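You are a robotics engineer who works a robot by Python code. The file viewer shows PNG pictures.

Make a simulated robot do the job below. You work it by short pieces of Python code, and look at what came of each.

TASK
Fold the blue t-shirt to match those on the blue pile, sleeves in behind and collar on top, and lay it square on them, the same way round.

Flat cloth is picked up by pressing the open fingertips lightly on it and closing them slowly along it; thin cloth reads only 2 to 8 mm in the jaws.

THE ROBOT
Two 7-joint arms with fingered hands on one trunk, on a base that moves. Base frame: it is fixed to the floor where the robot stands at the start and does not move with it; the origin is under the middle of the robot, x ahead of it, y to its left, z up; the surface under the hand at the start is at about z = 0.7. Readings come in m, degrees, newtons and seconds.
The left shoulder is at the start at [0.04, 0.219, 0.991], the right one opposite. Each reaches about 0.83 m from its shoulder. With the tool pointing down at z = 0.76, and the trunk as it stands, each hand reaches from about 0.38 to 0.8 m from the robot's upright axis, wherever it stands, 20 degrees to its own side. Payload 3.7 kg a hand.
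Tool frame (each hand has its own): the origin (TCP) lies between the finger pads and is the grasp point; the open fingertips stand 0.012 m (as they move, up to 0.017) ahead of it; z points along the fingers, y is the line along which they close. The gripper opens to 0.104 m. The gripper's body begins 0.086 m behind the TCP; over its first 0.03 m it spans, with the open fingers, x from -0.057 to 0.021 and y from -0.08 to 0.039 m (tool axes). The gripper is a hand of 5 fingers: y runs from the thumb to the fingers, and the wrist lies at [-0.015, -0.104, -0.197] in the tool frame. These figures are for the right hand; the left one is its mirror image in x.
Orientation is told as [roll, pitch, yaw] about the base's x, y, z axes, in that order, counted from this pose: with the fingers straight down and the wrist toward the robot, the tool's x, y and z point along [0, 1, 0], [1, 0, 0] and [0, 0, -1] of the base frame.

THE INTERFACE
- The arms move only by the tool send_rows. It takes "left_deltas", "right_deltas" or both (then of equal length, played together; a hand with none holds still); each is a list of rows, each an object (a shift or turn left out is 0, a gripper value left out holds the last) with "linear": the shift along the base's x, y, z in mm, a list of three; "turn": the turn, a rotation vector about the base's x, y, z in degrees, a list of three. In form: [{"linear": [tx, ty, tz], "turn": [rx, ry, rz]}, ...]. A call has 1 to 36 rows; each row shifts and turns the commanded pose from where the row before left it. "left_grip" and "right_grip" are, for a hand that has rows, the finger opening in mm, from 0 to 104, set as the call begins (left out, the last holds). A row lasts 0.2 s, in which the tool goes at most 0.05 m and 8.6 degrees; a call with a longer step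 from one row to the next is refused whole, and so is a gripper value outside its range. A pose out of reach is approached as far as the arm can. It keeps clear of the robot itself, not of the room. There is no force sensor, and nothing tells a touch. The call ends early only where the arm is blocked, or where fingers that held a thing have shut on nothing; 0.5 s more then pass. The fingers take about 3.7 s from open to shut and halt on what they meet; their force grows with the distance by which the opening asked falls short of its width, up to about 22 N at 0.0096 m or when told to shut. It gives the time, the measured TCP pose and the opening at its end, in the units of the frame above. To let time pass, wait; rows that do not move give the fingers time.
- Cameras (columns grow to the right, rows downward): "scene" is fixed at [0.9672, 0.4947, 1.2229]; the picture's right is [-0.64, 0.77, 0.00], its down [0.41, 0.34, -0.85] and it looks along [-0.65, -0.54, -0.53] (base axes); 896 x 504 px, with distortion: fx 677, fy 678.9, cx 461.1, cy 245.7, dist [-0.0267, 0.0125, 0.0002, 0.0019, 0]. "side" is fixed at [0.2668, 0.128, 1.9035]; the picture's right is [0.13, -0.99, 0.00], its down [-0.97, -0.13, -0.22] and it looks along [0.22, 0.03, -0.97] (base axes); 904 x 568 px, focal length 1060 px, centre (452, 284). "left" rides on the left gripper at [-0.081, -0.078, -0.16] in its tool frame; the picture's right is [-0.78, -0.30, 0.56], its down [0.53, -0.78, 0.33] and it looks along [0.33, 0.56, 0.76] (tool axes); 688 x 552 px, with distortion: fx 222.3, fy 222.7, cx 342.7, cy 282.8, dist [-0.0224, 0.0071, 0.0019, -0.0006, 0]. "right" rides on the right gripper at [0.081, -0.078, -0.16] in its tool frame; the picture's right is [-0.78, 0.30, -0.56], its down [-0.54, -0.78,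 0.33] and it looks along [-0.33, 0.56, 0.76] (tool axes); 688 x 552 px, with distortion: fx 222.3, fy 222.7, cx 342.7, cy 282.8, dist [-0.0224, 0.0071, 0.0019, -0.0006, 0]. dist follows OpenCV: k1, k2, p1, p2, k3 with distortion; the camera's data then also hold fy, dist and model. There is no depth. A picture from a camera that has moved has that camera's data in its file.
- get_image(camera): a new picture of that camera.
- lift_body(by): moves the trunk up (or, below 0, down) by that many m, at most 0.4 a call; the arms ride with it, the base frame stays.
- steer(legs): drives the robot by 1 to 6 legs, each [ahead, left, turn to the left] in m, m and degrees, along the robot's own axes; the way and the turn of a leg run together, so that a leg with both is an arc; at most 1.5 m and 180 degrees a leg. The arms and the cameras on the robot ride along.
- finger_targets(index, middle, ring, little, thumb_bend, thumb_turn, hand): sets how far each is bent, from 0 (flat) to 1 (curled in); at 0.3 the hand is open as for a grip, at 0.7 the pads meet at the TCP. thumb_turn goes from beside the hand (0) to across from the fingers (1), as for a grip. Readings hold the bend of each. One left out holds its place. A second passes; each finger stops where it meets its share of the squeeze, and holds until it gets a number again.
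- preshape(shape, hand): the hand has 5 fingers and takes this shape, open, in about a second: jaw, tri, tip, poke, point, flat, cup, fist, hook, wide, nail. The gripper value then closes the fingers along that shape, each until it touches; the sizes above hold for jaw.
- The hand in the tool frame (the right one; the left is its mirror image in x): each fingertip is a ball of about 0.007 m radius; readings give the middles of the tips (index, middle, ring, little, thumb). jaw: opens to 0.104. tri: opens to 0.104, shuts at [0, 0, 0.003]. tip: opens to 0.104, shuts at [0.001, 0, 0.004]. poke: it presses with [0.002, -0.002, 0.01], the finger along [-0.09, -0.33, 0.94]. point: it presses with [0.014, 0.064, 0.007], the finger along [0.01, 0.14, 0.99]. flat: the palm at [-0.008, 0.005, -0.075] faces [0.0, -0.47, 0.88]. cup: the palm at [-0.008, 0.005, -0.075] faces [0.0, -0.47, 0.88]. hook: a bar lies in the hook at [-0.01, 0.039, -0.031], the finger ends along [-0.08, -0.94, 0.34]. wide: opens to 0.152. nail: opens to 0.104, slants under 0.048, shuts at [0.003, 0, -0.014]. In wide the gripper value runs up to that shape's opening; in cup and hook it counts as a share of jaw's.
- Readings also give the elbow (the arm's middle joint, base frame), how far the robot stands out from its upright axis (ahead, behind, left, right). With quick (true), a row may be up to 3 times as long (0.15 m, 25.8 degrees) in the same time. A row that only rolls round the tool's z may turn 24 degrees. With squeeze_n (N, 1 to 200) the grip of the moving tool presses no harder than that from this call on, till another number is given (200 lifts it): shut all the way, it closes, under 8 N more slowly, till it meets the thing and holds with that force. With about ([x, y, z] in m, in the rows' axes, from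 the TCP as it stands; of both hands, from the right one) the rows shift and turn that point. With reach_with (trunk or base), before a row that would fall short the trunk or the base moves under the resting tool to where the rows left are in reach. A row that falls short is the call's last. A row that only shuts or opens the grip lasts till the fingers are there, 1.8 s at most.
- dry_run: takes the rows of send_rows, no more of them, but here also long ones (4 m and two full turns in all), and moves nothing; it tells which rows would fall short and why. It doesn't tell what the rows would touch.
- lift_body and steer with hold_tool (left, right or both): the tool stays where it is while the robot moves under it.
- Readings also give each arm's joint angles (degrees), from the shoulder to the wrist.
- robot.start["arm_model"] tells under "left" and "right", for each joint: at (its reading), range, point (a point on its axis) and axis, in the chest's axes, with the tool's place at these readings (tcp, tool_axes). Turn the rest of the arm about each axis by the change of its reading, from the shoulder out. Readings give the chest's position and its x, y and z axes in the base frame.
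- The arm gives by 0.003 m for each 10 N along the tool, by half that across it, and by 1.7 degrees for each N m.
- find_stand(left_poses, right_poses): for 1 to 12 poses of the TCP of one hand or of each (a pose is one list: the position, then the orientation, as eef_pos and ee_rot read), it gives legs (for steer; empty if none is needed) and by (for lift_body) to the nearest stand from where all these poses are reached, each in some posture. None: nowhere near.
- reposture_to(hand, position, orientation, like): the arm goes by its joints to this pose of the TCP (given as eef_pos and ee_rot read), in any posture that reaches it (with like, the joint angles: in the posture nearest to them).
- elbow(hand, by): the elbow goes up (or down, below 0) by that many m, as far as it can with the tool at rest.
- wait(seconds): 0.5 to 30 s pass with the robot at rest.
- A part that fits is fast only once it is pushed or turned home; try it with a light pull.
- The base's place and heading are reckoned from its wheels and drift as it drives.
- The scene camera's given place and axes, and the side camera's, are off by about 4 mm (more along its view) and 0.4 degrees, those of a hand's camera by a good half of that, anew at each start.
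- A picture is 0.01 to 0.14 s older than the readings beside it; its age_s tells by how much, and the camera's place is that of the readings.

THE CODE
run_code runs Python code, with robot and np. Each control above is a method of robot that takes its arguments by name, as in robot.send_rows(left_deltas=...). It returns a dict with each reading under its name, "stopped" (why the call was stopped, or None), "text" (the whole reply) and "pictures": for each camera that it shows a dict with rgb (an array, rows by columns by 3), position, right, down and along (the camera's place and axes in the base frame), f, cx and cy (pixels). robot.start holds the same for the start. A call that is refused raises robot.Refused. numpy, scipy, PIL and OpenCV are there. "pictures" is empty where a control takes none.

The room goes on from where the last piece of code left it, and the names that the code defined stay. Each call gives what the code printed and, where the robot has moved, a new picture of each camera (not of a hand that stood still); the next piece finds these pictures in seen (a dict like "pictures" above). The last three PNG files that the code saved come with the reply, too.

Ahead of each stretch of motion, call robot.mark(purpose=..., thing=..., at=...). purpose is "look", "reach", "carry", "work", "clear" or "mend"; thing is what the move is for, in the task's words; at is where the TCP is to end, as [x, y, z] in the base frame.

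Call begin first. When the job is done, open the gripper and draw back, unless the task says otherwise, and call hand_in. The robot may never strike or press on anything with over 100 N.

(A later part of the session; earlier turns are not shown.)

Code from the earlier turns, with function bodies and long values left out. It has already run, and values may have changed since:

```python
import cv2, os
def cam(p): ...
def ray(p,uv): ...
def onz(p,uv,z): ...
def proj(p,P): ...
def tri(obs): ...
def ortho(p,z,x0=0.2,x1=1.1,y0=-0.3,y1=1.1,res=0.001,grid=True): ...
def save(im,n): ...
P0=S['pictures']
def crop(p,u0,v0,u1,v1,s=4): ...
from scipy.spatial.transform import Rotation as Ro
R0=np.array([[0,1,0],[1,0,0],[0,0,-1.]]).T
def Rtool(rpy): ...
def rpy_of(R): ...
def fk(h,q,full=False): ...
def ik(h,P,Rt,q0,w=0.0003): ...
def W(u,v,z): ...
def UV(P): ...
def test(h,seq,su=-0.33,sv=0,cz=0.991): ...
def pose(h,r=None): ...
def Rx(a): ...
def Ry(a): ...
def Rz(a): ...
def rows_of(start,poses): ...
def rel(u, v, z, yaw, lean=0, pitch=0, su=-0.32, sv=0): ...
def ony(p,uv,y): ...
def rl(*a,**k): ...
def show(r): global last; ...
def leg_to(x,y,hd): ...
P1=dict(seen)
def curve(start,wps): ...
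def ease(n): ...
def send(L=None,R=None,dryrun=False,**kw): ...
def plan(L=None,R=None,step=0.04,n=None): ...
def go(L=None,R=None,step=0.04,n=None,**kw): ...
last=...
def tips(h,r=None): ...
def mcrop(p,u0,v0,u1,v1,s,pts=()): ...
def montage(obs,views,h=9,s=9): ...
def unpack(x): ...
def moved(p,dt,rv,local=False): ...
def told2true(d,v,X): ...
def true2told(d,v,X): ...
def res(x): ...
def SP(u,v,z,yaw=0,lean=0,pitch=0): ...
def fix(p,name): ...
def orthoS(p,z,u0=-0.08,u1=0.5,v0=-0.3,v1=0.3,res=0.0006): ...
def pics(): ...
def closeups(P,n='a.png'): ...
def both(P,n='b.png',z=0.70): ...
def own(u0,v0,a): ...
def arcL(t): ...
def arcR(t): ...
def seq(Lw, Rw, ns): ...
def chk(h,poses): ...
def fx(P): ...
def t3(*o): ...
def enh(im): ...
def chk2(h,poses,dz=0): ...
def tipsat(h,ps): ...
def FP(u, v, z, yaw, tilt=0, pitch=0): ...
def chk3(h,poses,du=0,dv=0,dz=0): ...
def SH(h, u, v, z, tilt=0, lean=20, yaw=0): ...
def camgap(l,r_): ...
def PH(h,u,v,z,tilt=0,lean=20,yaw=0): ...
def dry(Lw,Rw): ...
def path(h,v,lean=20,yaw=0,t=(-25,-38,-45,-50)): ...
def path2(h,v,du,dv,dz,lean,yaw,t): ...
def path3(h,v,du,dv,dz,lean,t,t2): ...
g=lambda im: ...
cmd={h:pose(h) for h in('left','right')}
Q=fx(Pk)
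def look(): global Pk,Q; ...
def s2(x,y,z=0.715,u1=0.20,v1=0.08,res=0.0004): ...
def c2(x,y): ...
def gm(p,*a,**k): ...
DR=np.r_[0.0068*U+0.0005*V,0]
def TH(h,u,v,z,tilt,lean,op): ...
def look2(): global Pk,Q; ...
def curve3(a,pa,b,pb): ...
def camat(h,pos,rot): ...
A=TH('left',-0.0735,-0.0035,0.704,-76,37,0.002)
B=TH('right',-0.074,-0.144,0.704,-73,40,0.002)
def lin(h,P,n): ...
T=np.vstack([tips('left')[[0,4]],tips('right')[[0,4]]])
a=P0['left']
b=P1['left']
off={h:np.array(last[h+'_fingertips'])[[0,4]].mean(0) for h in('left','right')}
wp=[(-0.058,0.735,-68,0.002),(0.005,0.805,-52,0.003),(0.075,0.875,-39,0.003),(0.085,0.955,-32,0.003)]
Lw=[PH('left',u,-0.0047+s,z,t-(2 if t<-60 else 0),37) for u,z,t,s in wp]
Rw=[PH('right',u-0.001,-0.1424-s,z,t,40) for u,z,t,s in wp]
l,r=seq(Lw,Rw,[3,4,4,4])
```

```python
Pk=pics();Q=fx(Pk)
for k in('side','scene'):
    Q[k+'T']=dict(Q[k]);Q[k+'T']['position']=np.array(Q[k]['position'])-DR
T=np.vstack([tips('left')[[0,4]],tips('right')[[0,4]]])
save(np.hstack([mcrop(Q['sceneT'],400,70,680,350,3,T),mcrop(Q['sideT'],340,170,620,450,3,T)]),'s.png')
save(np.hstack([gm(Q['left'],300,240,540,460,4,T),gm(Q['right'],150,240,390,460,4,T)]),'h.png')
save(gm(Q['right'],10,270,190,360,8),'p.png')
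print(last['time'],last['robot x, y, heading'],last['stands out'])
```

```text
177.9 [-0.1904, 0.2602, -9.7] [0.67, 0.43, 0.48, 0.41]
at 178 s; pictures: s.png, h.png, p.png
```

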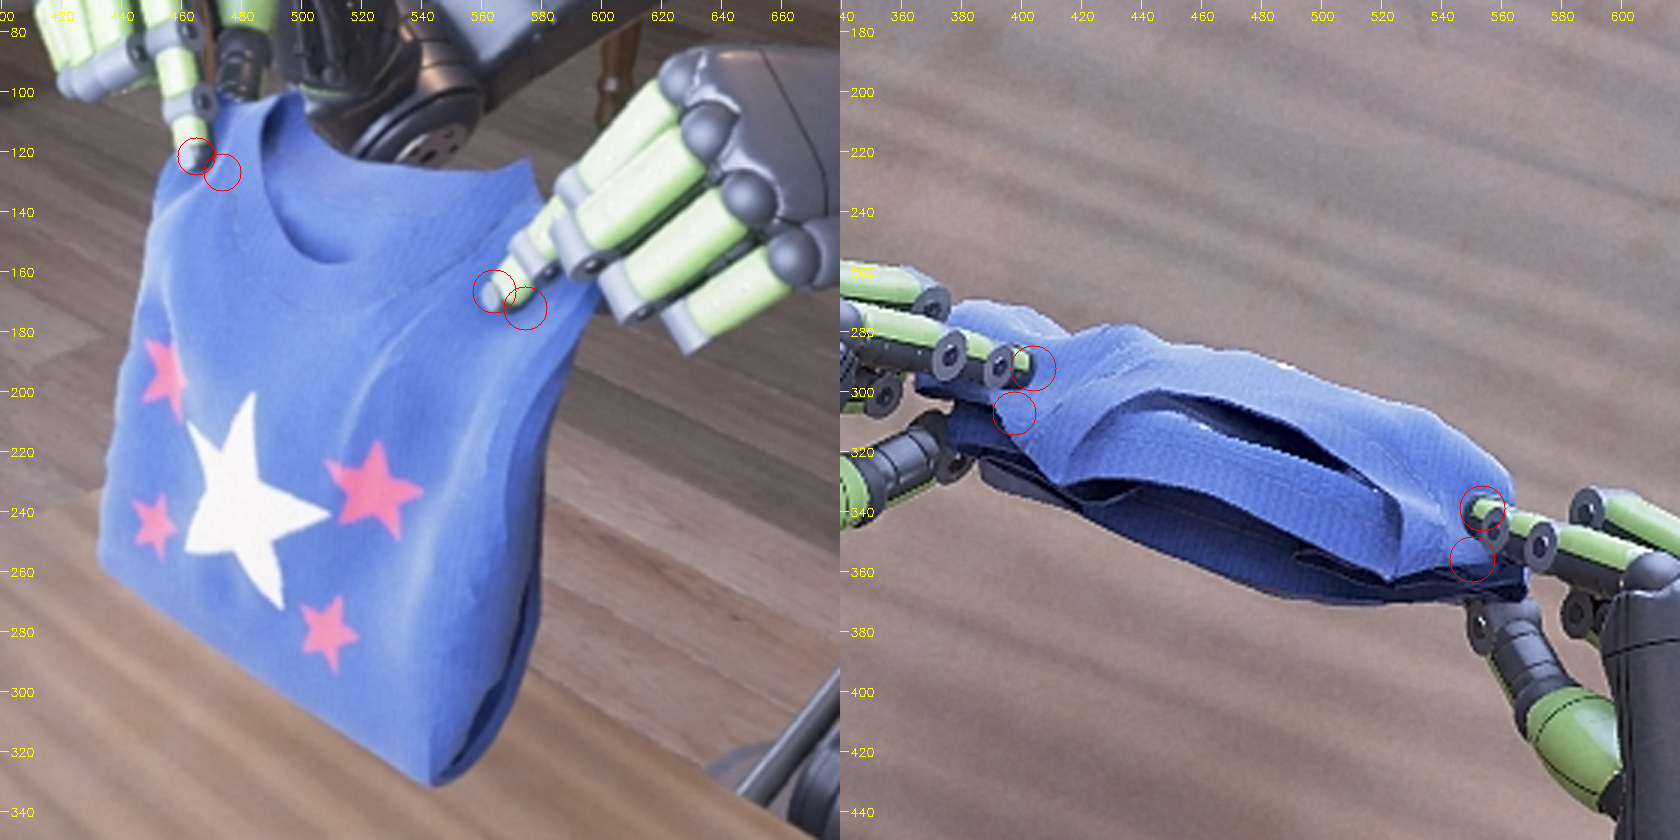

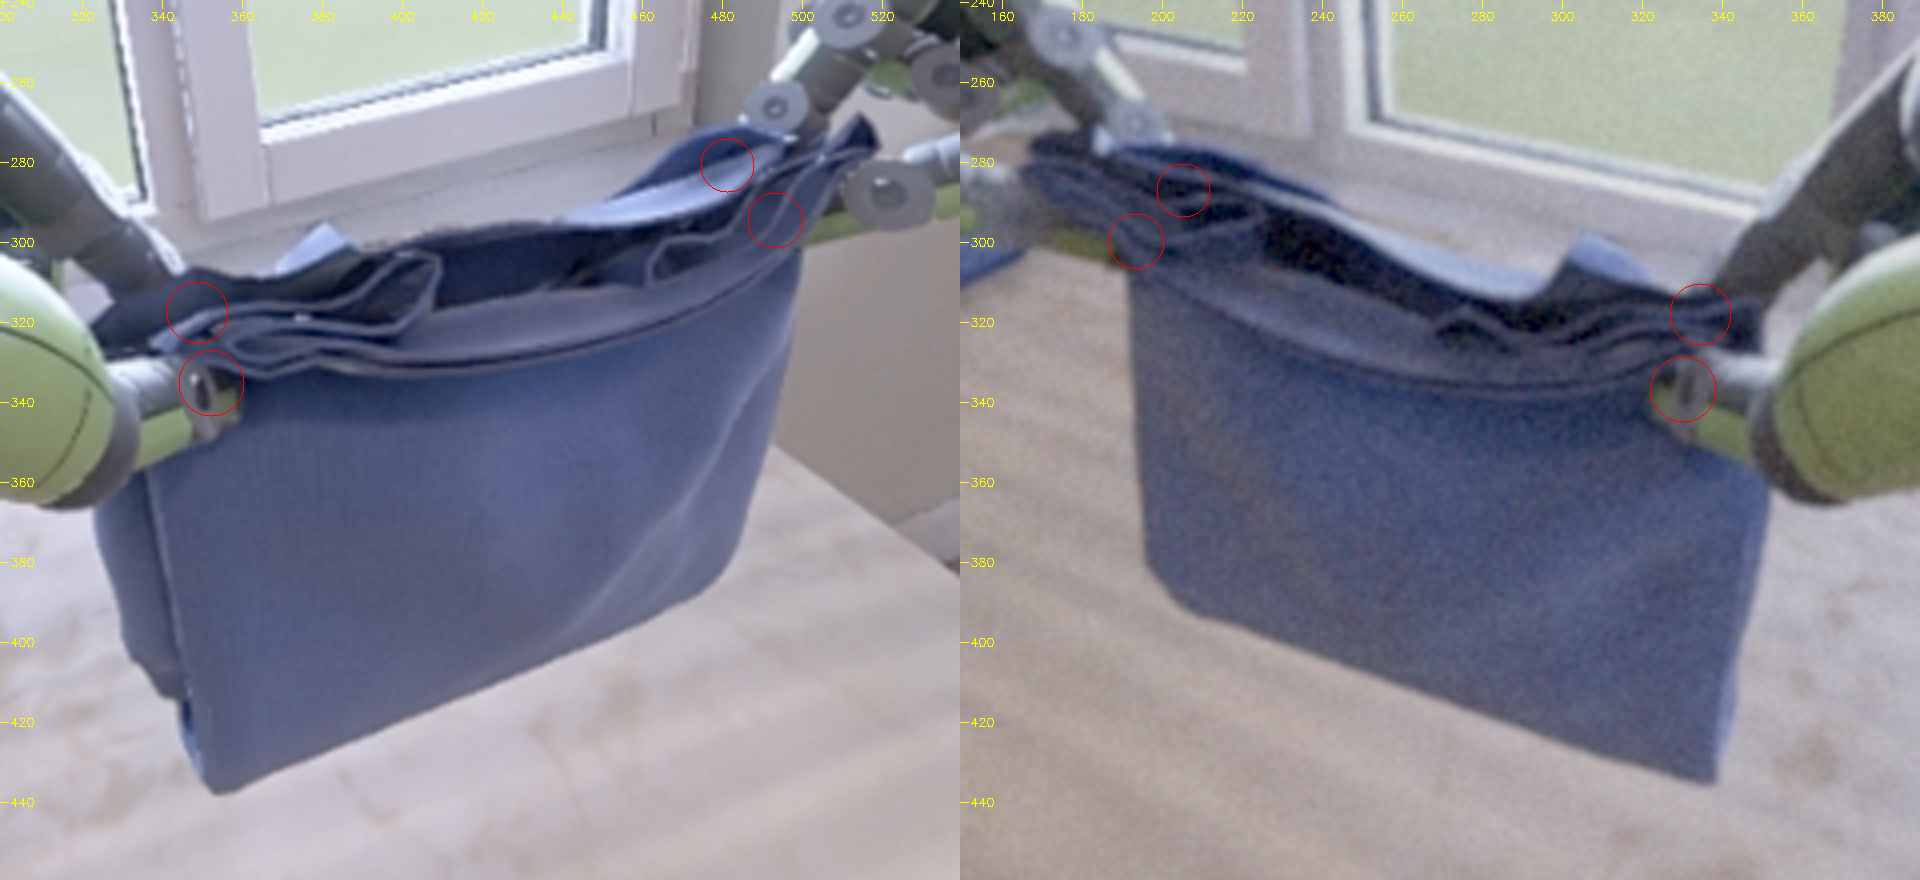

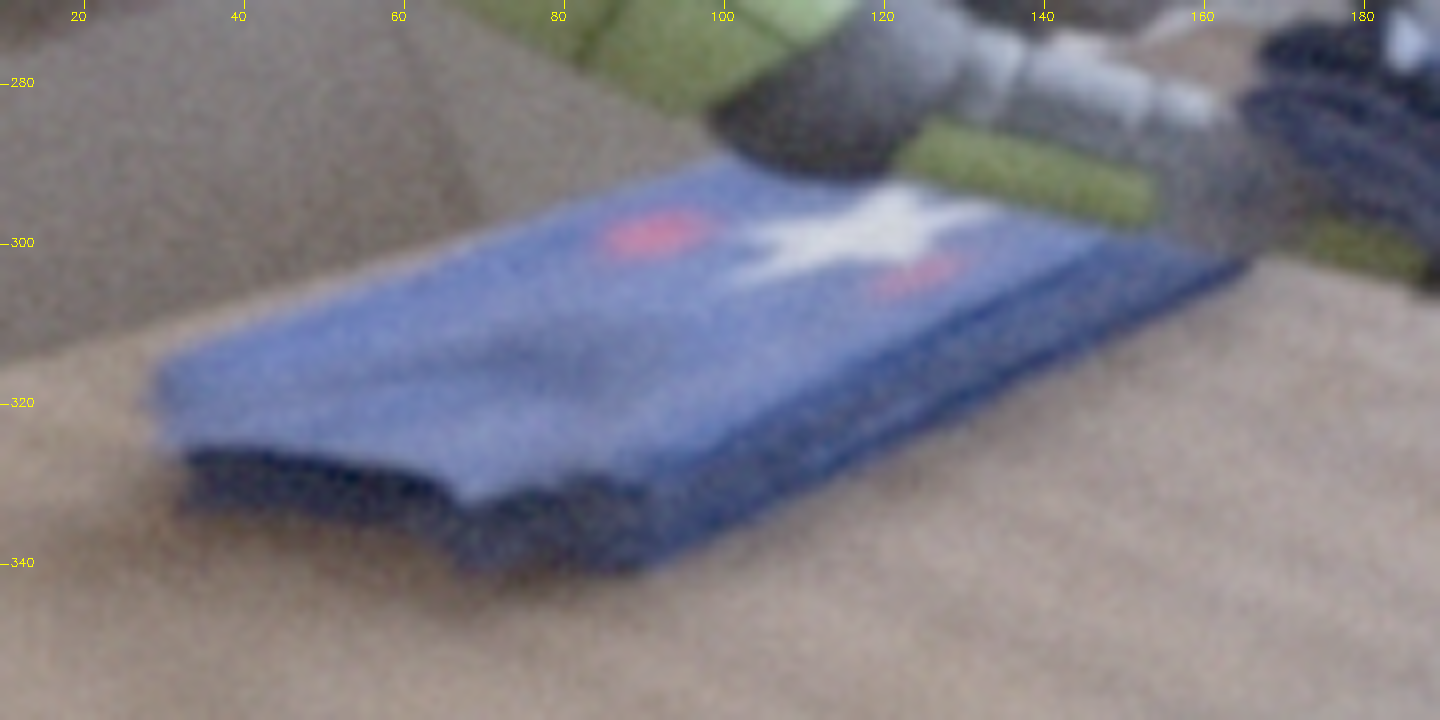

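```python
print('fold L',end='');t3(('left',(353,438)),('right',(207,392)),('sceneT',(545,331)))
print('fold R',end='');t3(('left',(477,387)),('right',(338,435)),('sceneT',(434,260)))
for n,a,b in[('white tip',(41,82),(100,305)),('red near R',(69,73),(125,304)),('neck tip R',(47,170),(68,332))]:
    X,e=tri([(Q['sideT'],a),(Q['right'],b)]);print(n,np.round(X+DR,4),e)
# poses for the pile, in a frame with heading hd; emulate the new stand by mapping them back to the present one
def PP(h,x,y,z,tilt,lean,hd=0):
    s=1 if h=='left' else -1
    R=Rz(hd)@Ry(tilt)@Rx(-s*lean)@R0
    return np.array([x,y,z])-R@off[h],R
def emu(P,bx,by,bh):
    x0,y0,h0=last['robot x, y, heading'];M=Rz(h0-bh)
    return [(M@(p-np.array([bx,by,0]))+np.array([x0,y0,0]),M@R) for p,R in P]
def lay(h,y,ln,t):
    return [PP(h,0.815,y,0.945,-25,ln),PP(h,0.81,y,0.905,-27,ln),PP(h,0.73,y,0.84,(t-27)/2,ln),PP(h,0.645,y,0.748,t,ln),PP(h,0.59,y,0.745,t,ln),PP(h,0.58,y,0.82,t+10,ln)]
for bx,by,t,lr in[(0.09,0.707,-38,40),(0.10,0.75,-38,40),(0.11,0.75,-42,42),(0.11,0.78,-42,42)]:
    Lp=emu(lay('left',0.779,37,t),bx,by,0);Rp=emu(lay('right',0.635,lr,t),bx,by,0)
    r_=robot.dry_run(left_deltas=rows_of(cmd['left'],Lp),right_deltas=rows_of(cmd['right'],Rp))
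    print(bx,by,t,lr,[l_[:200] for l_ in r_['text'].split('\n') if 'fingertips' not in l_]);chk('right',Rp[1:5])
```

```text
fold L[0.1027 0.0171 0.787 ] [0.0058, 0.0146, 0.0128]
fold R[ 0.1097 -0.1677  0.7833] [0.0082, 0.0097, 0.0075]
white tip [0.6995 0.6866 0.7453] [0.0069, 0.0069]
red near R [0.724  0.6569 0.737 ] [0.0002, 0.0002]
neck tip R [0.6044 0.6595 0.7306] [0.0003, 0.0003]
0.09 0.707 -38 40 ['every row is in reach']
right [  61.   16.  -27.   69. -129.   47. -156.] e 0.000 0.0 elbow [-0.24 -0.36  0.85] wrist [ 0.01 -0.28  0.99] cam [ 0.02 -0.18  1.03]
right [  39.   20.  -23.   94. -139.   43. -151.] e 0.000 0.0 elbow [-0.31 -0.39  0.77] wrist [-0.08 -0.28  0.91] cam [-0.07 -0.18  0.95]
right [  16.   23.  -22.  107. -146.   28. -155.] e 0.000 0.0 elbow [-0.42 -0.4   0.71] wrist [-0.17 -0.28  0.8 ] cam [-0.17 -0.18  0.84]
right [   5.   23.  -18.  118. -150.   30. -153.] e 0.000 0.0 elbow [-0.47 -0.41  0.7 ] wrist [-0.22 -0.28  0.8 ] cam [-0.22 -0.18  0.84]
0.1 0.75 -38 40 ['every row is in reach']
right [  59.   20.  -24.   72. -124.   49. -160.] e 0.000 0.0 elbow [-0.25 -0.39  0.85] wrist [-0.   -0.32  0.99] cam [ 0.01 -0.22  1.03]
right [  37.   26.  -20.   96. -132.   43. -155.] e 0.000 0.0 elbow [-0.33 -0.42  0.77] wrist [-0.09 -0.32  0.91] cam [-0.08 -0.22  0.95]
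right [  12.   29.  -18.  109. -135.   26. -161.] e 0.000 0.0 elbow [-0.44 -0.44  0.72] wrist [-0.18 -0.32  0.8 ] cam [-0.18 -0.22  0.84]
right [   1.   29.  -13.  120. -139.   28. -159.] e 0.000 0.0 elbow [-0.49 -0.44  0.71] wrist [-0.23 -0.32  0.8 ] cam [-0.23 -0.22  0.84]
0.11 0.75 -42 42 ['every row is in reach']
right [  57.   21.  -23.   75. -123.   50. -159.] e 0.000 0.0 elbow [-0.26 -0.39  0.84] wrist [-0.01 -0.32  0.98] cam [-0.   -0.23  1.03]
right [  34.   26.  -18.   98. -129.   41. -158.] e 0.000 0.0 elbow [-0.34 -0.42  0.76] wrist [-0.1  -0.33  0.9 ] cam [-0.1  -0.23  0.94]
right [  10.   32.  -20.  109. -129.   18. -166.] e 0.000 0.0 elbow [-0.45 -0.45  0.72] wrist [-0.19 -0.33  0.78] cam [-0.19 -0.23  0.83]
right [  -1.   32.  -14.  119. -133.   19. -165.] e 0.000 0.0 elbow [-0.5  -0.45  0.71] wrist [-0.24 -0.33  0.78] cam [-0.25 -0.23  0.83]
0.11 0.78 -42 42 ['every row is in reach']
right [  56.   23.  -20.   74. -119.   51. -164.] e 0.000 0.0 elbow [-0.26 -0.4   0.84] wrist [-0.01 -0.35  0.98] cam [-0.   -0.26  1.03]
right [  33.   28.  -15.   97. -122.   41. -164.] e 0.000 0.0 elbow [-0.35 -0.43  0.76] wrist [-0.1  -0.36  0.9 ] cam [-0.1  -0.26  0.94]
right [  10.   39.  -20.  108. -119.   14. -170.] e 0.000 0.0 elbow [-0.45 -0.48  0.74] wrist [-0.19 -0.36  0.78] cam [-0.19 -0.26  0.83]
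right [  -2.   39.  -13.  118. -124.   15. -168.] e 0.000 0.0 elbow [-0.51 -0.48  0.74] wrist [-0.24 -0.36  0.78] cam [-0.25 -0.26  0.83]
at 178 s; pictures: scene, side
```

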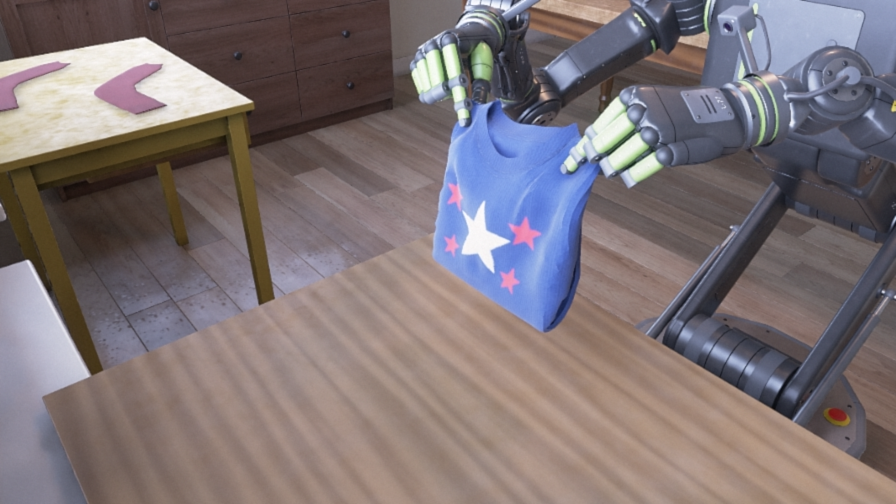

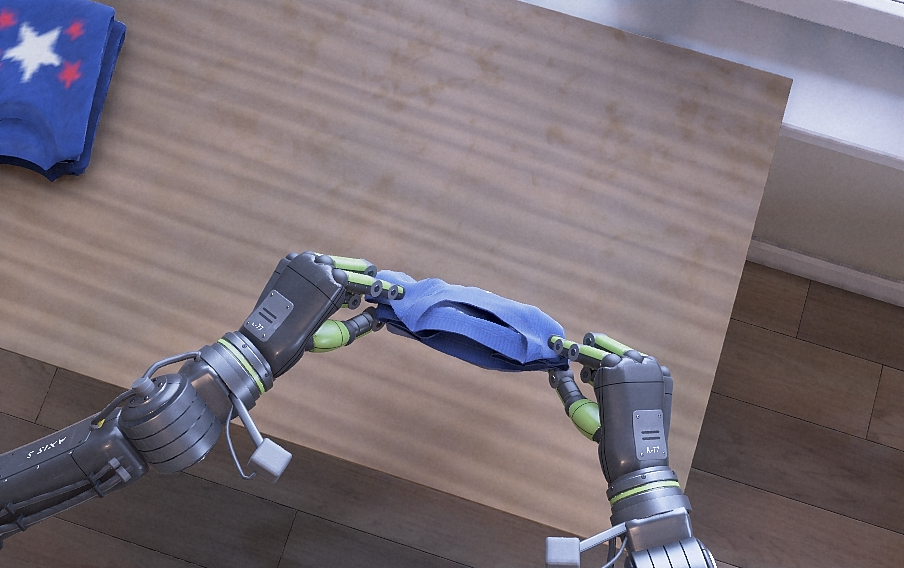

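```python
print(last['time'],last['robot x, y, heading'])
lg=leg_to(0.098,0.735,0.0);print(lg)
robot.mark(purpose='carry',thing='folded blue t-shirt to the blue pile',at=[0.645,0.707,0.75])
rr=robot.steer(legs=[lg]);show(rr)
cmd={h:pose(h) for h in('left','right')}
for h in('left','right'):print(np.round(tips(h)[[0,4]].mean(0),4),np.linalg.norm(tips(h)[0]-tips(h)[4]),last[h+'_joint angles'],last[h+'_elbow'])
```

```text
177.9 [-0.1904, 0.2602, -9.7]
[0.2475197475238504, 0.4980780381315819, 9.7]
stopped None
time 181.5
left_eef_pos [0.7363, 0.7993, 0.9601]
left_ee_rot [-37.0, -32.4, 0.0]
left_width 0.0
right_eef_pos [0.7372, 0.6492, 0.9597]
right_ee_rot [40.0, -32.2, 0.1]
right_width 0.0
robot x, y, heading [0.0922, 0.7276, 0.7]
chest position [0.0927, 0.7283, 0.9874]
[0.7342 0.7963 0.9555] 0.016454178800535794 [78.7, 39.5, -65.9, 95.3, 44.2, -37.3, 68.6] [0.379, 1.139, 0.946]
[0.7344 0.6526 0.9548] 0.017221207855432196 [54.4, 23.5, -24.3, 95.7, -135.8, 55.5, -142.5] [0.3849, 0.3949, 0.8312]
at 182 s; pictures: scene, right, left, side
```

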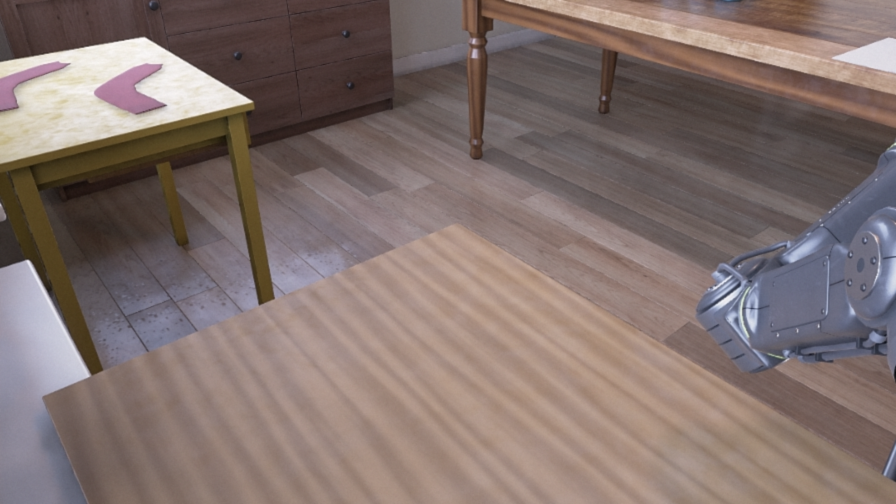

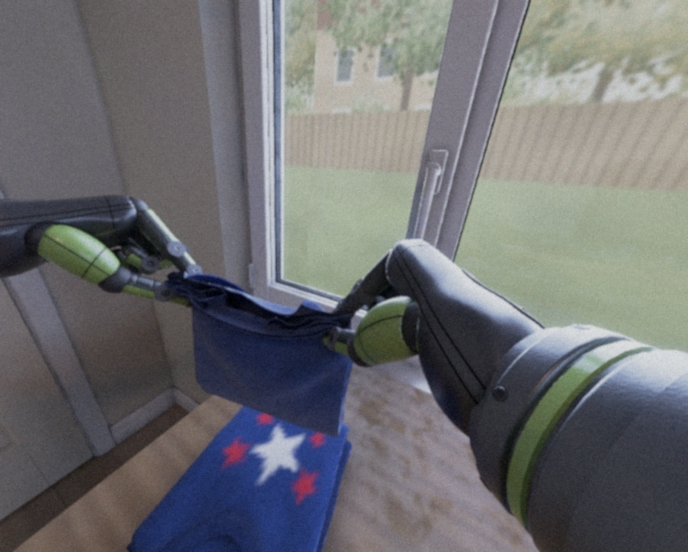

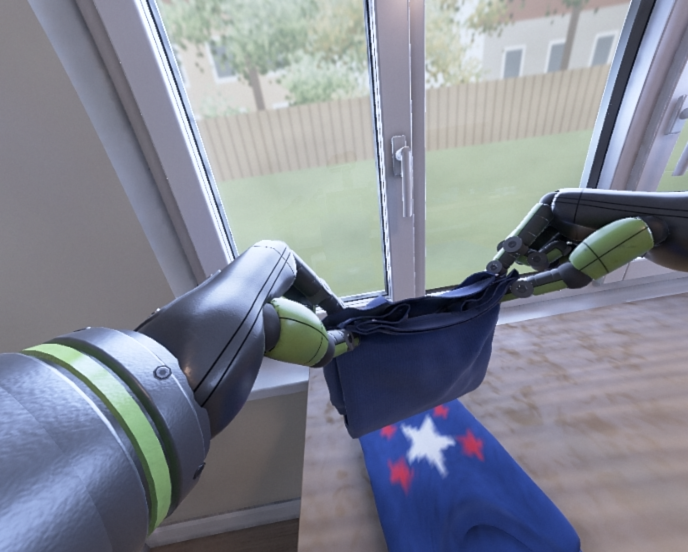

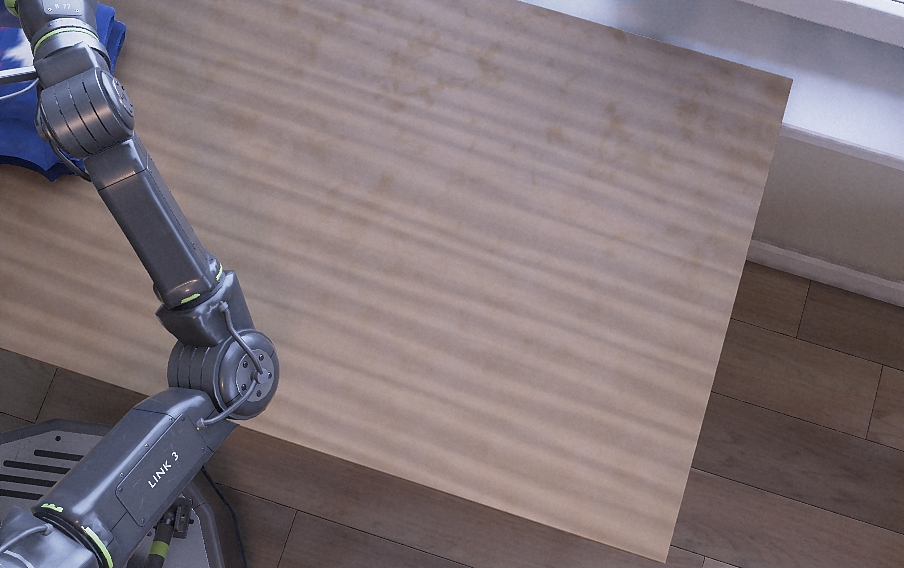

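```python
Pk=pics();Q=fx(Pk);PA=dict(Q)
def blobs(p,box):
    im=p['rgb'].astype(float);x0,y0,x1,y1=box;sub=cv2.GaussianBlur(im,(0,0),0.8)[y0:y1,x0:x1]
    R_,G_,B_=sub[...,0],sub[...,1],sub[...,2]
    out=[]
    for nm,m in(('red',(R_>B_*0.9)&(R_>1.6*G_)),('white',(G_>0.85*B_)&(G_>0.85*R_)&(G_>0.8*np.percentile(G_,99)))):
        n,lab,st,ce=cv2.connectedComponentsWithStats(m.astype(np.uint8))
        out+=[(nm,np.round(ce[i]+[x0,y0],1).tolist(),int(st[i,4])) for i in range(1,n) if st[i,4]>25]
    return out
print(blobs(Q['left'],(365,395,500,500)));print(blobs(Q['right'],(215,405,335,510)))
save(np.hstack([gm(Q['left'],330,372,600,552,3),gm(Q['right'],110,372,380,552,3)]),'h.png')
save(np.hstack([ortho(Q['left'],0.733,0.56,0.88,0.56,0.86,0.0004),ortho(Q['right'],0.733,0.56,0.88,0.56,0.86,0.0004)]),'o.png')
```

```text
[('red', [440.2, 410.5], 94), ('red', [387.5, 430.4], 93), ('red', [471.5, 445.0], 325), ('red', [400.1, 473.8], 370), ('white', [426.4, 442.2], 783)]
[('red', [264.7, 418.6], 106), ('red', [317.6, 439.2], 119), ('red', [234.8, 452.8], 345), ('red', [304.4, 486.1], 409), ('white', [278.6, 451.9], 918)]
at 182 s; pictures: h.png, o.png
```

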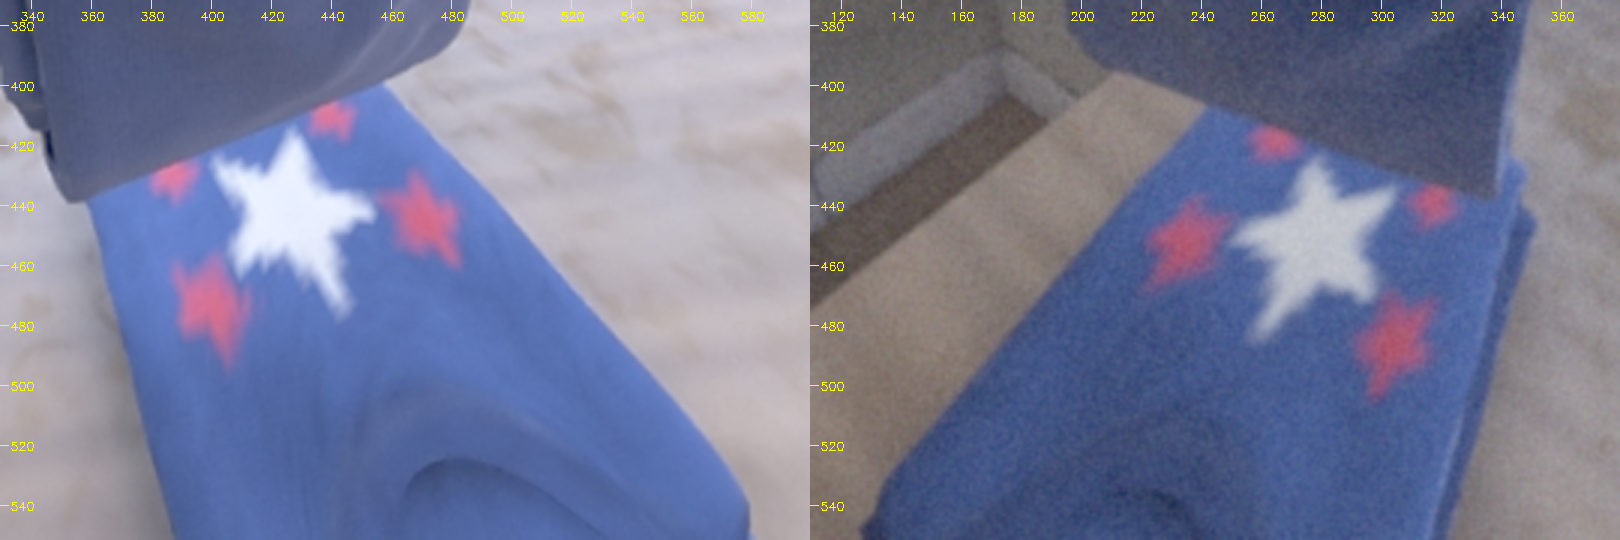

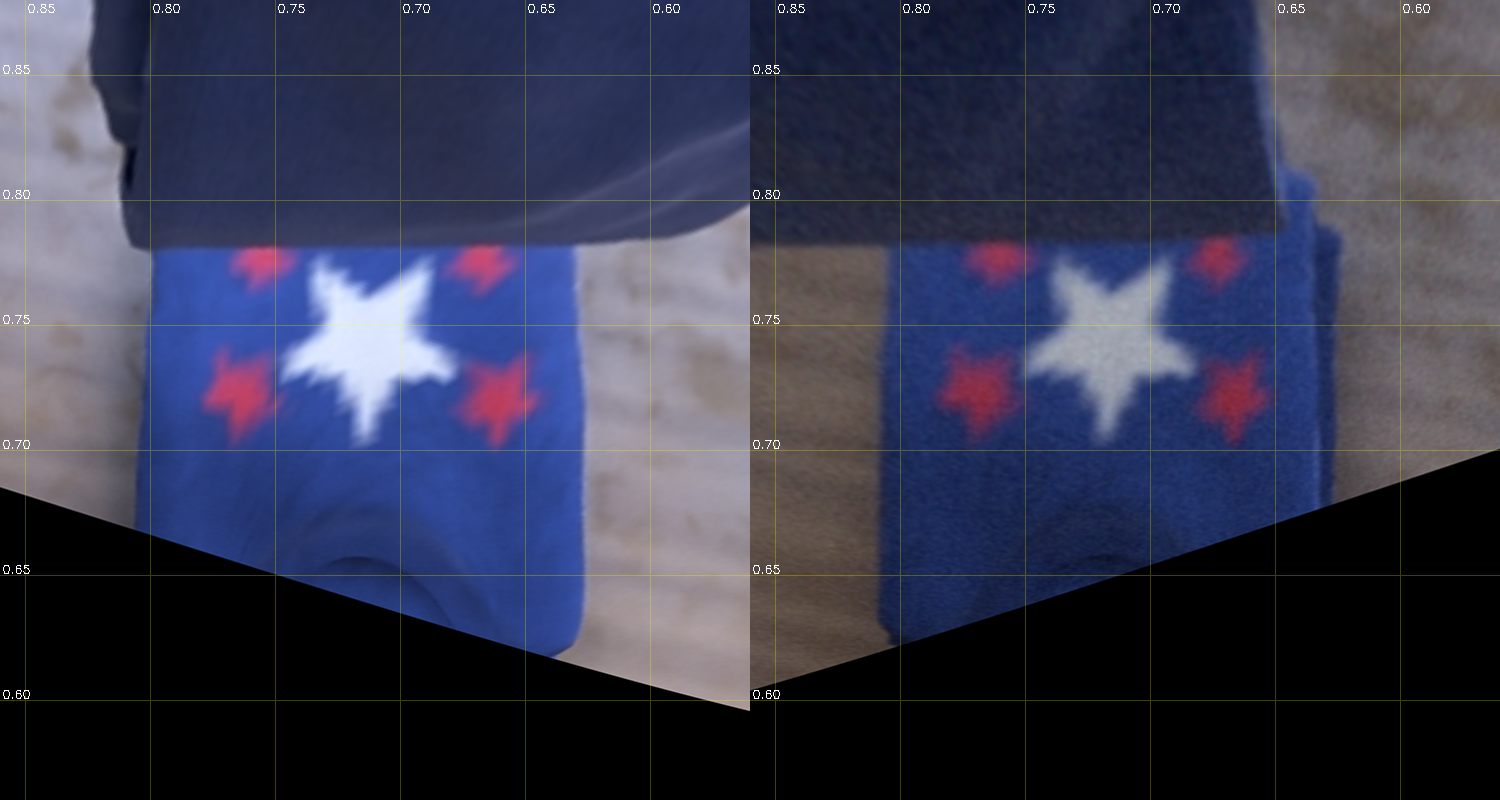

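```python
def tw(*o):
    X,e=tri([(Q[c],uv) for c,uv in o]);print(np.round(X,4),e);return X
S={}
for n,a,b in[('farR',(440.2,410.0),(317.6,439.0)),('farL',(387.5,429.5),(264.7,418.2)),('nearR',(471.5,445.0),(304.4,486.1)),('nearL',(400.1,473.8),(234.8,452.8)),('white',(426.4,442.2),(278.6,451.9))]:
    print(n,end=' ');S[n]=tw(('left',a),('right',b))
for a,b in(('nearL','nearR'),('farL','farR')):
    d=S[a]-S[b];print('heading',np.degrees(np.arctan2(-d[0],d[1])),np.linalg.norm(d))
print('fold corners');tw(('left',(353,439)),('right',(207,393)));tw(('left',(476,388)),('right',(338,437)))
print('pile far right corner',onz(Q['right'],(346,425),0.728),'shoulder L',onz(Q['right'],(131,540),0.728),'shoulder R',onz(Q['left'],(579,546),0.728))
```

```text
farR [0.7705 0.671  0.7429] [0.0007, 0.0007]
farL [0.7718 0.7565 0.742 ] [0.0003, 0.0003]
nearR [0.7163 0.6649 0.7417] [0.0005, 0.0005]
nearL [0.7193 0.7651 0.7396] [0.0004, 0.0004]
white [0.7409 0.7142 0.7372] [0.0003, 0.0003]
heading -1.7278783851446895 0.10030132811613897
heading -0.9083353249841895 0.08551694907976845
fold corners
[0.7342 0.8122 0.8103] [0.0001, 0.0001]
[0.7453 0.6383 0.8015] [0.001, 0.001]
pile far right corner [[0.81521608 0.64068296 0.728     ]] shoulder L [[0.62813742 0.8090981  0.728     ]] shoulder R [[0.61984205 0.63328103 0.728     ]]
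at 182 s; pictures: none, as the robot has not moved
```

```python
HD=-1.0
def both_at(x,z,tilt,yc,span=0.1437,ll=37,lr=40):
    d=Rz(HD)@np.array([0,span/2,0])
    return PP('left',x+d[0],yc+d[1],z,tilt,ll,HD),PP('right',x-d[0],yc-d[1],z,tilt,lr,HD)
def run(wps,ns,**kw):
    P=[both_at(*w) for w in wps];l,r=seq([p[0] for p in P],[p[1] for p in P],ns)
    if send(l,r,dryrun=True):
        send(l,r,**kw)
        for h in('left','right'):print(np.round(tips(h)[[0,4]].mean(0),4),round(np.linalg.norm(tips(h)[0]-tips(h)[4]),4),last[h+'_joint angles'],last[h+'_elbow'])
run([(0.775,0.948,-28,0.716),(0.799,0.928,-26,0.711)],[4,4])
Pk=pics();Q=fx(Pk)
save(np.hstack([gm(Q['left'],300,280,600,552,3),gm(Q['right'],110,280,410,552,3)]),'h.png')
save(np.hstack([ortho(Q['left'],0.738,0.58,0.90,0.56,0.86,0.0004),ortho(Q['right'],0.738,0.58,0.90,0.56,0.86,0.0004)]),'o.png')
```

```text
dry ok
stopped None
time 184.5
left_eef_pos [0.8034, 0.7861, 0.9312]
left_ee_rot [-37.0, -25.8, -0.9]
left_width 0.0
right_eef_pos [0.801, 0.6367, 0.9315]
right_ee_rot [39.8, -26.0, -1.1]
right_width 0.0
robot x, y, heading [0.0923, 0.7278, 0.7]
chest position [0.0942, 0.7289, 0.9873]
left uvz [0.3279 0.6249] 0.9312 err [ 1.4  0.4 -0.9] tips [-0.0018, 0.0039, 0.0044] [0.0003, -0.0124, 0.0036] [0.69, 1.0, 1.0, 1.0, 0.7, 1.0]
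right uvz [0.3518 0.4774] 0.9315 err [ 0.6  0.9 -0.5] tips [0.0019, 0.0036, 0.0044] [-0.0001, -0.0135, 0.004] [0.68, 1.0, 1.0, 1.0, 0.7, 1.0]
["left joints allow a turn about the tool's z of: [10.0, -90.0]", "right joints allow a turn about the tool's z of: [100.0, -10.0]"]
[0.8007 0.7831 0.9269] 0.0165 [82.5, 28.7, -70.0, 72.0, 62.9, -32.6, 50.6] [0.4121, 1.0881, 0.9569]
[0.7978 0.6401 0.9269] 0.0172 [61.4, 20.4, -27.1, 75.8, -129.7, 52.0, -150.2] [0.4078, 0.4121, 0.8599]
at 185 s; pictures: scene, right, left, side, h.png, o.png
```

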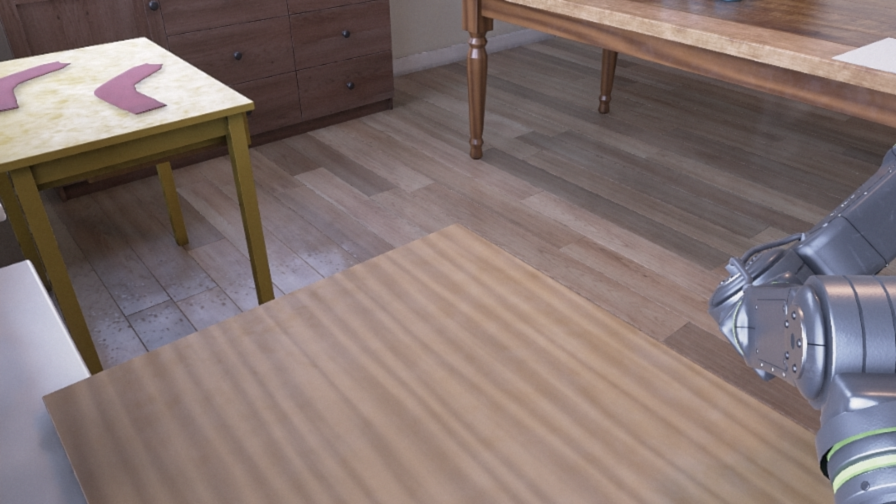

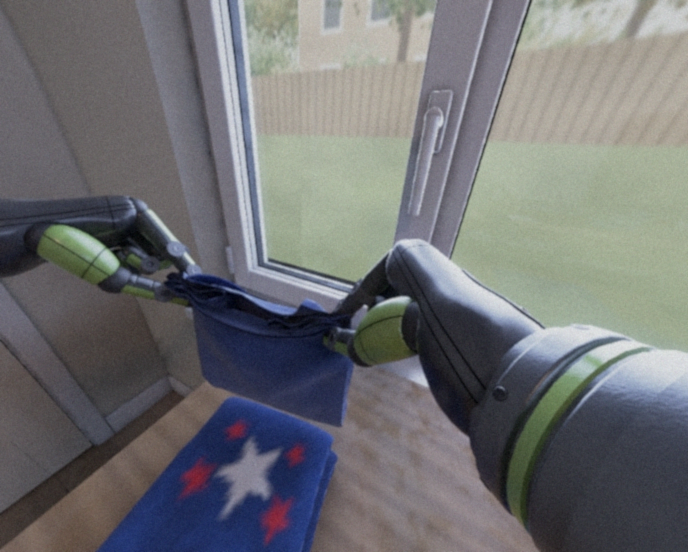

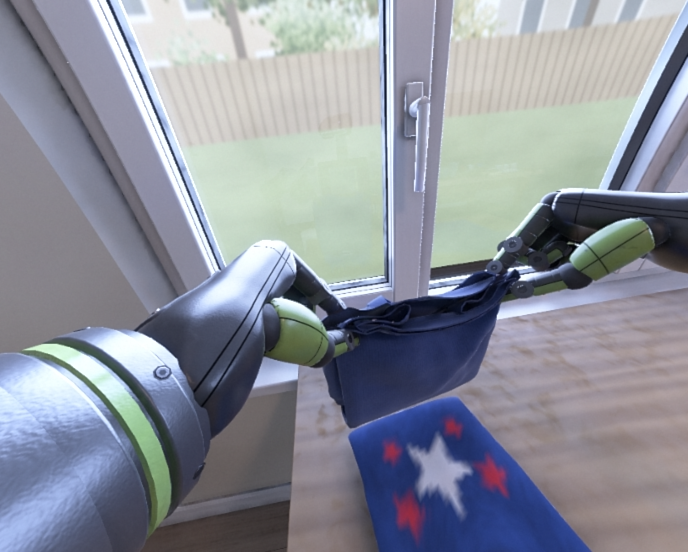

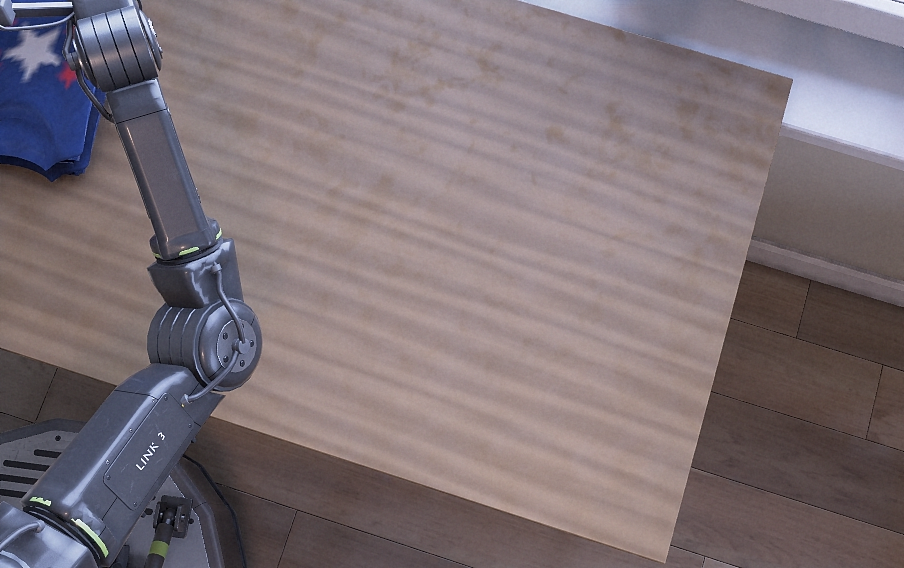

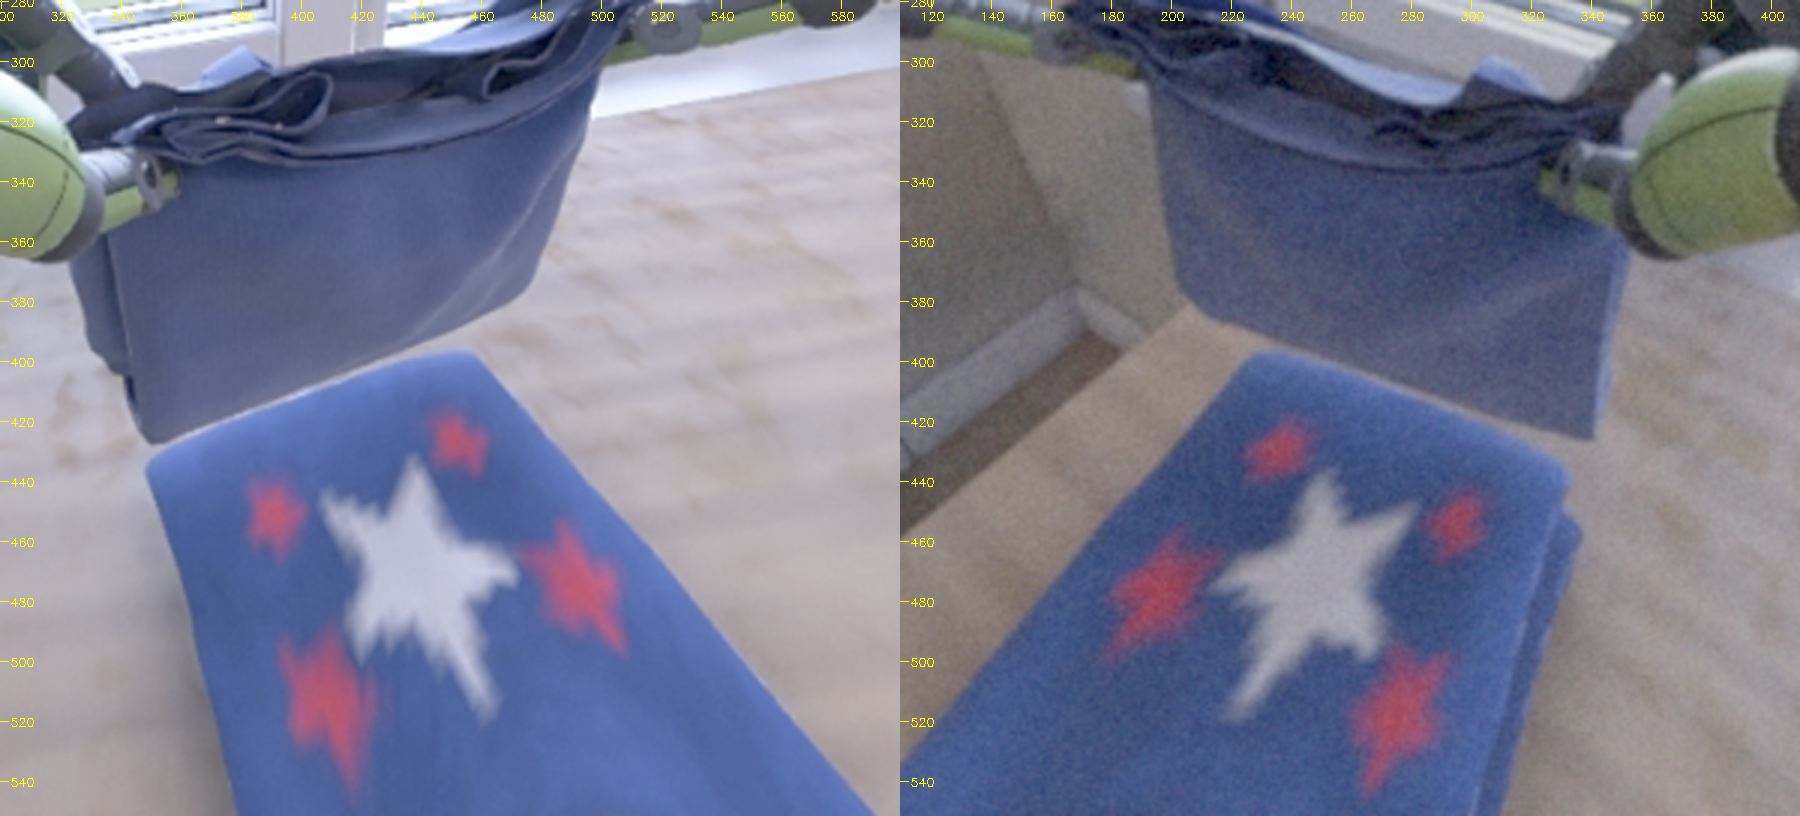

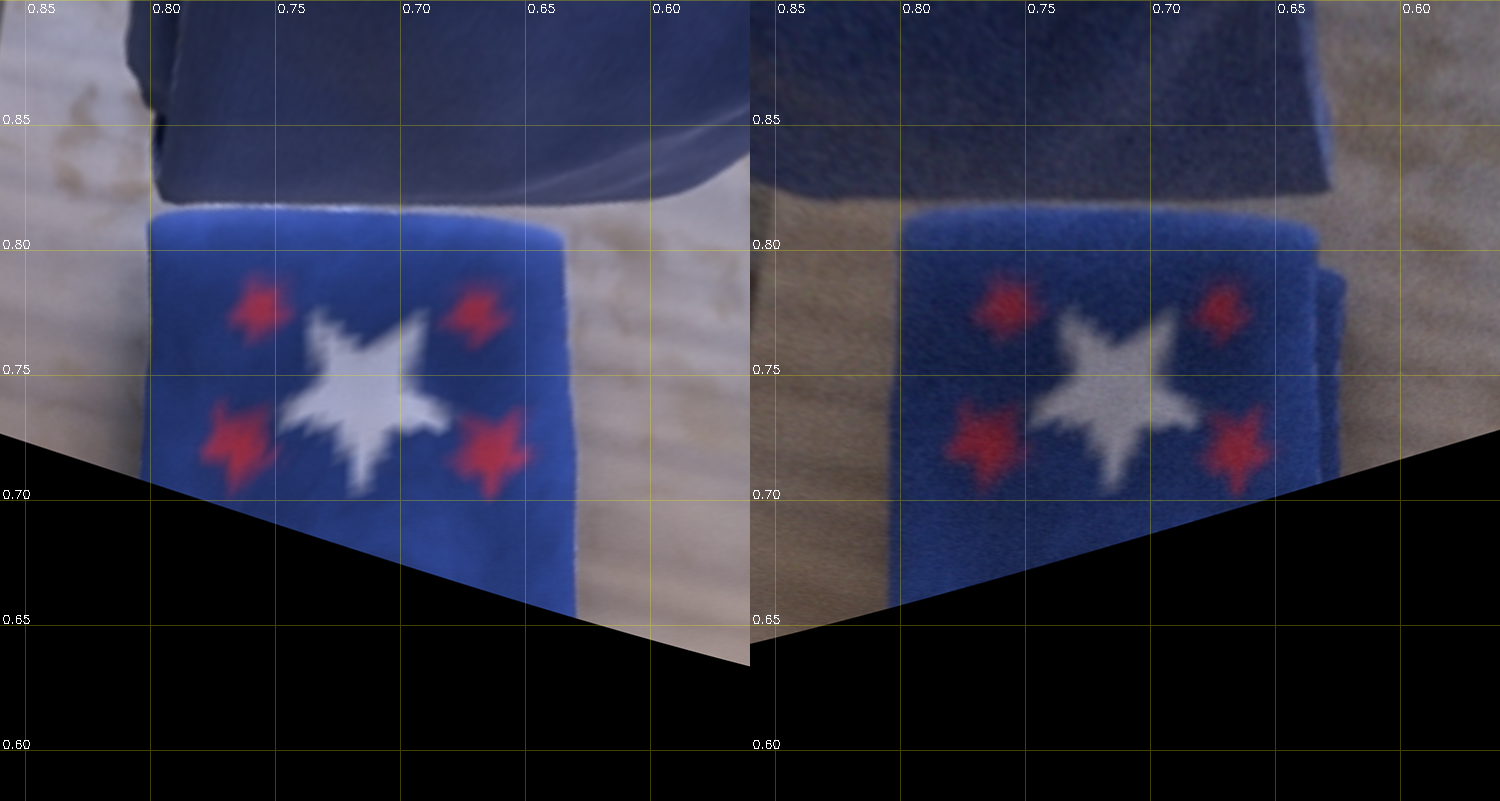

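```python
run([(0.795,0.911,-26,0.714),(0.765,0.888,-28,0.714),(0.715,0.845,-32,0.7145),(0.685,0.813,-35,0.715)],[2,3,4,3])
Pk=pics();Q=fx(Pk)
save(np.hstack([gm(Q['left'],290,260,590,532,3),gm(Q['right'],110,260,410,532,3)]),'h.png')
save(enh(crop(Pk['side'],0,0,260,220,4)),'s.png')
```

```text
dry ok
stopped None
time 187.9
left_eef_pos [0.6884, 0.7906, 0.8167]
left_ee_rot [-37.0, -34.8, -1.0]
left_width 0.0
right_eef_pos [0.687, 0.6406, 0.817]
right_ee_rot [39.9, -34.6, -1.1]
right_width 0.0
robot x, y, heading [0.0923, 0.7278, 0.7]
chest position [0.0929, 0.729, 0.9874]
left uvz [0.2139 0.6092] 0.8167 err [ 1.1  0.9 -0.6] tips [-0.0018, 0.0039, 0.0044] [0.0003, -0.0124, 0.0036] [0.69, 1.0, 1.0, 1.0, 0.7, 1.0]
right uvz [0.2389 0.4612] 0.817 err [ 1.3  0.8 -0.4] tips [0.0019, 0.0036, 0.0044] [-0.0001, -0.0135, 0.004] [0.68, 1.0, 1.0, 1.0, 0.7, 1.0]
["left joints allow a turn about the tool's z of: [320.0, -150.0]", "right joints allow a turn about the tool's z of: [20.0, -20.0]"]
[0.6864 0.7876 0.812 ] 0.0165 [50.4, 40.1, -57.5, 104.4, 15.5, -30.4, 76.9] [0.328, 1.142, 0.835]
[0.6845 0.644  0.812 ] 0.0172 [28.5, 27.1, -22.9, 106.2, -144.3, 38.6, -144.3] [0.288, 0.3749, 0.7451]
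at 188 s; pictures: scene, right, left, side, h.png, s.png
```

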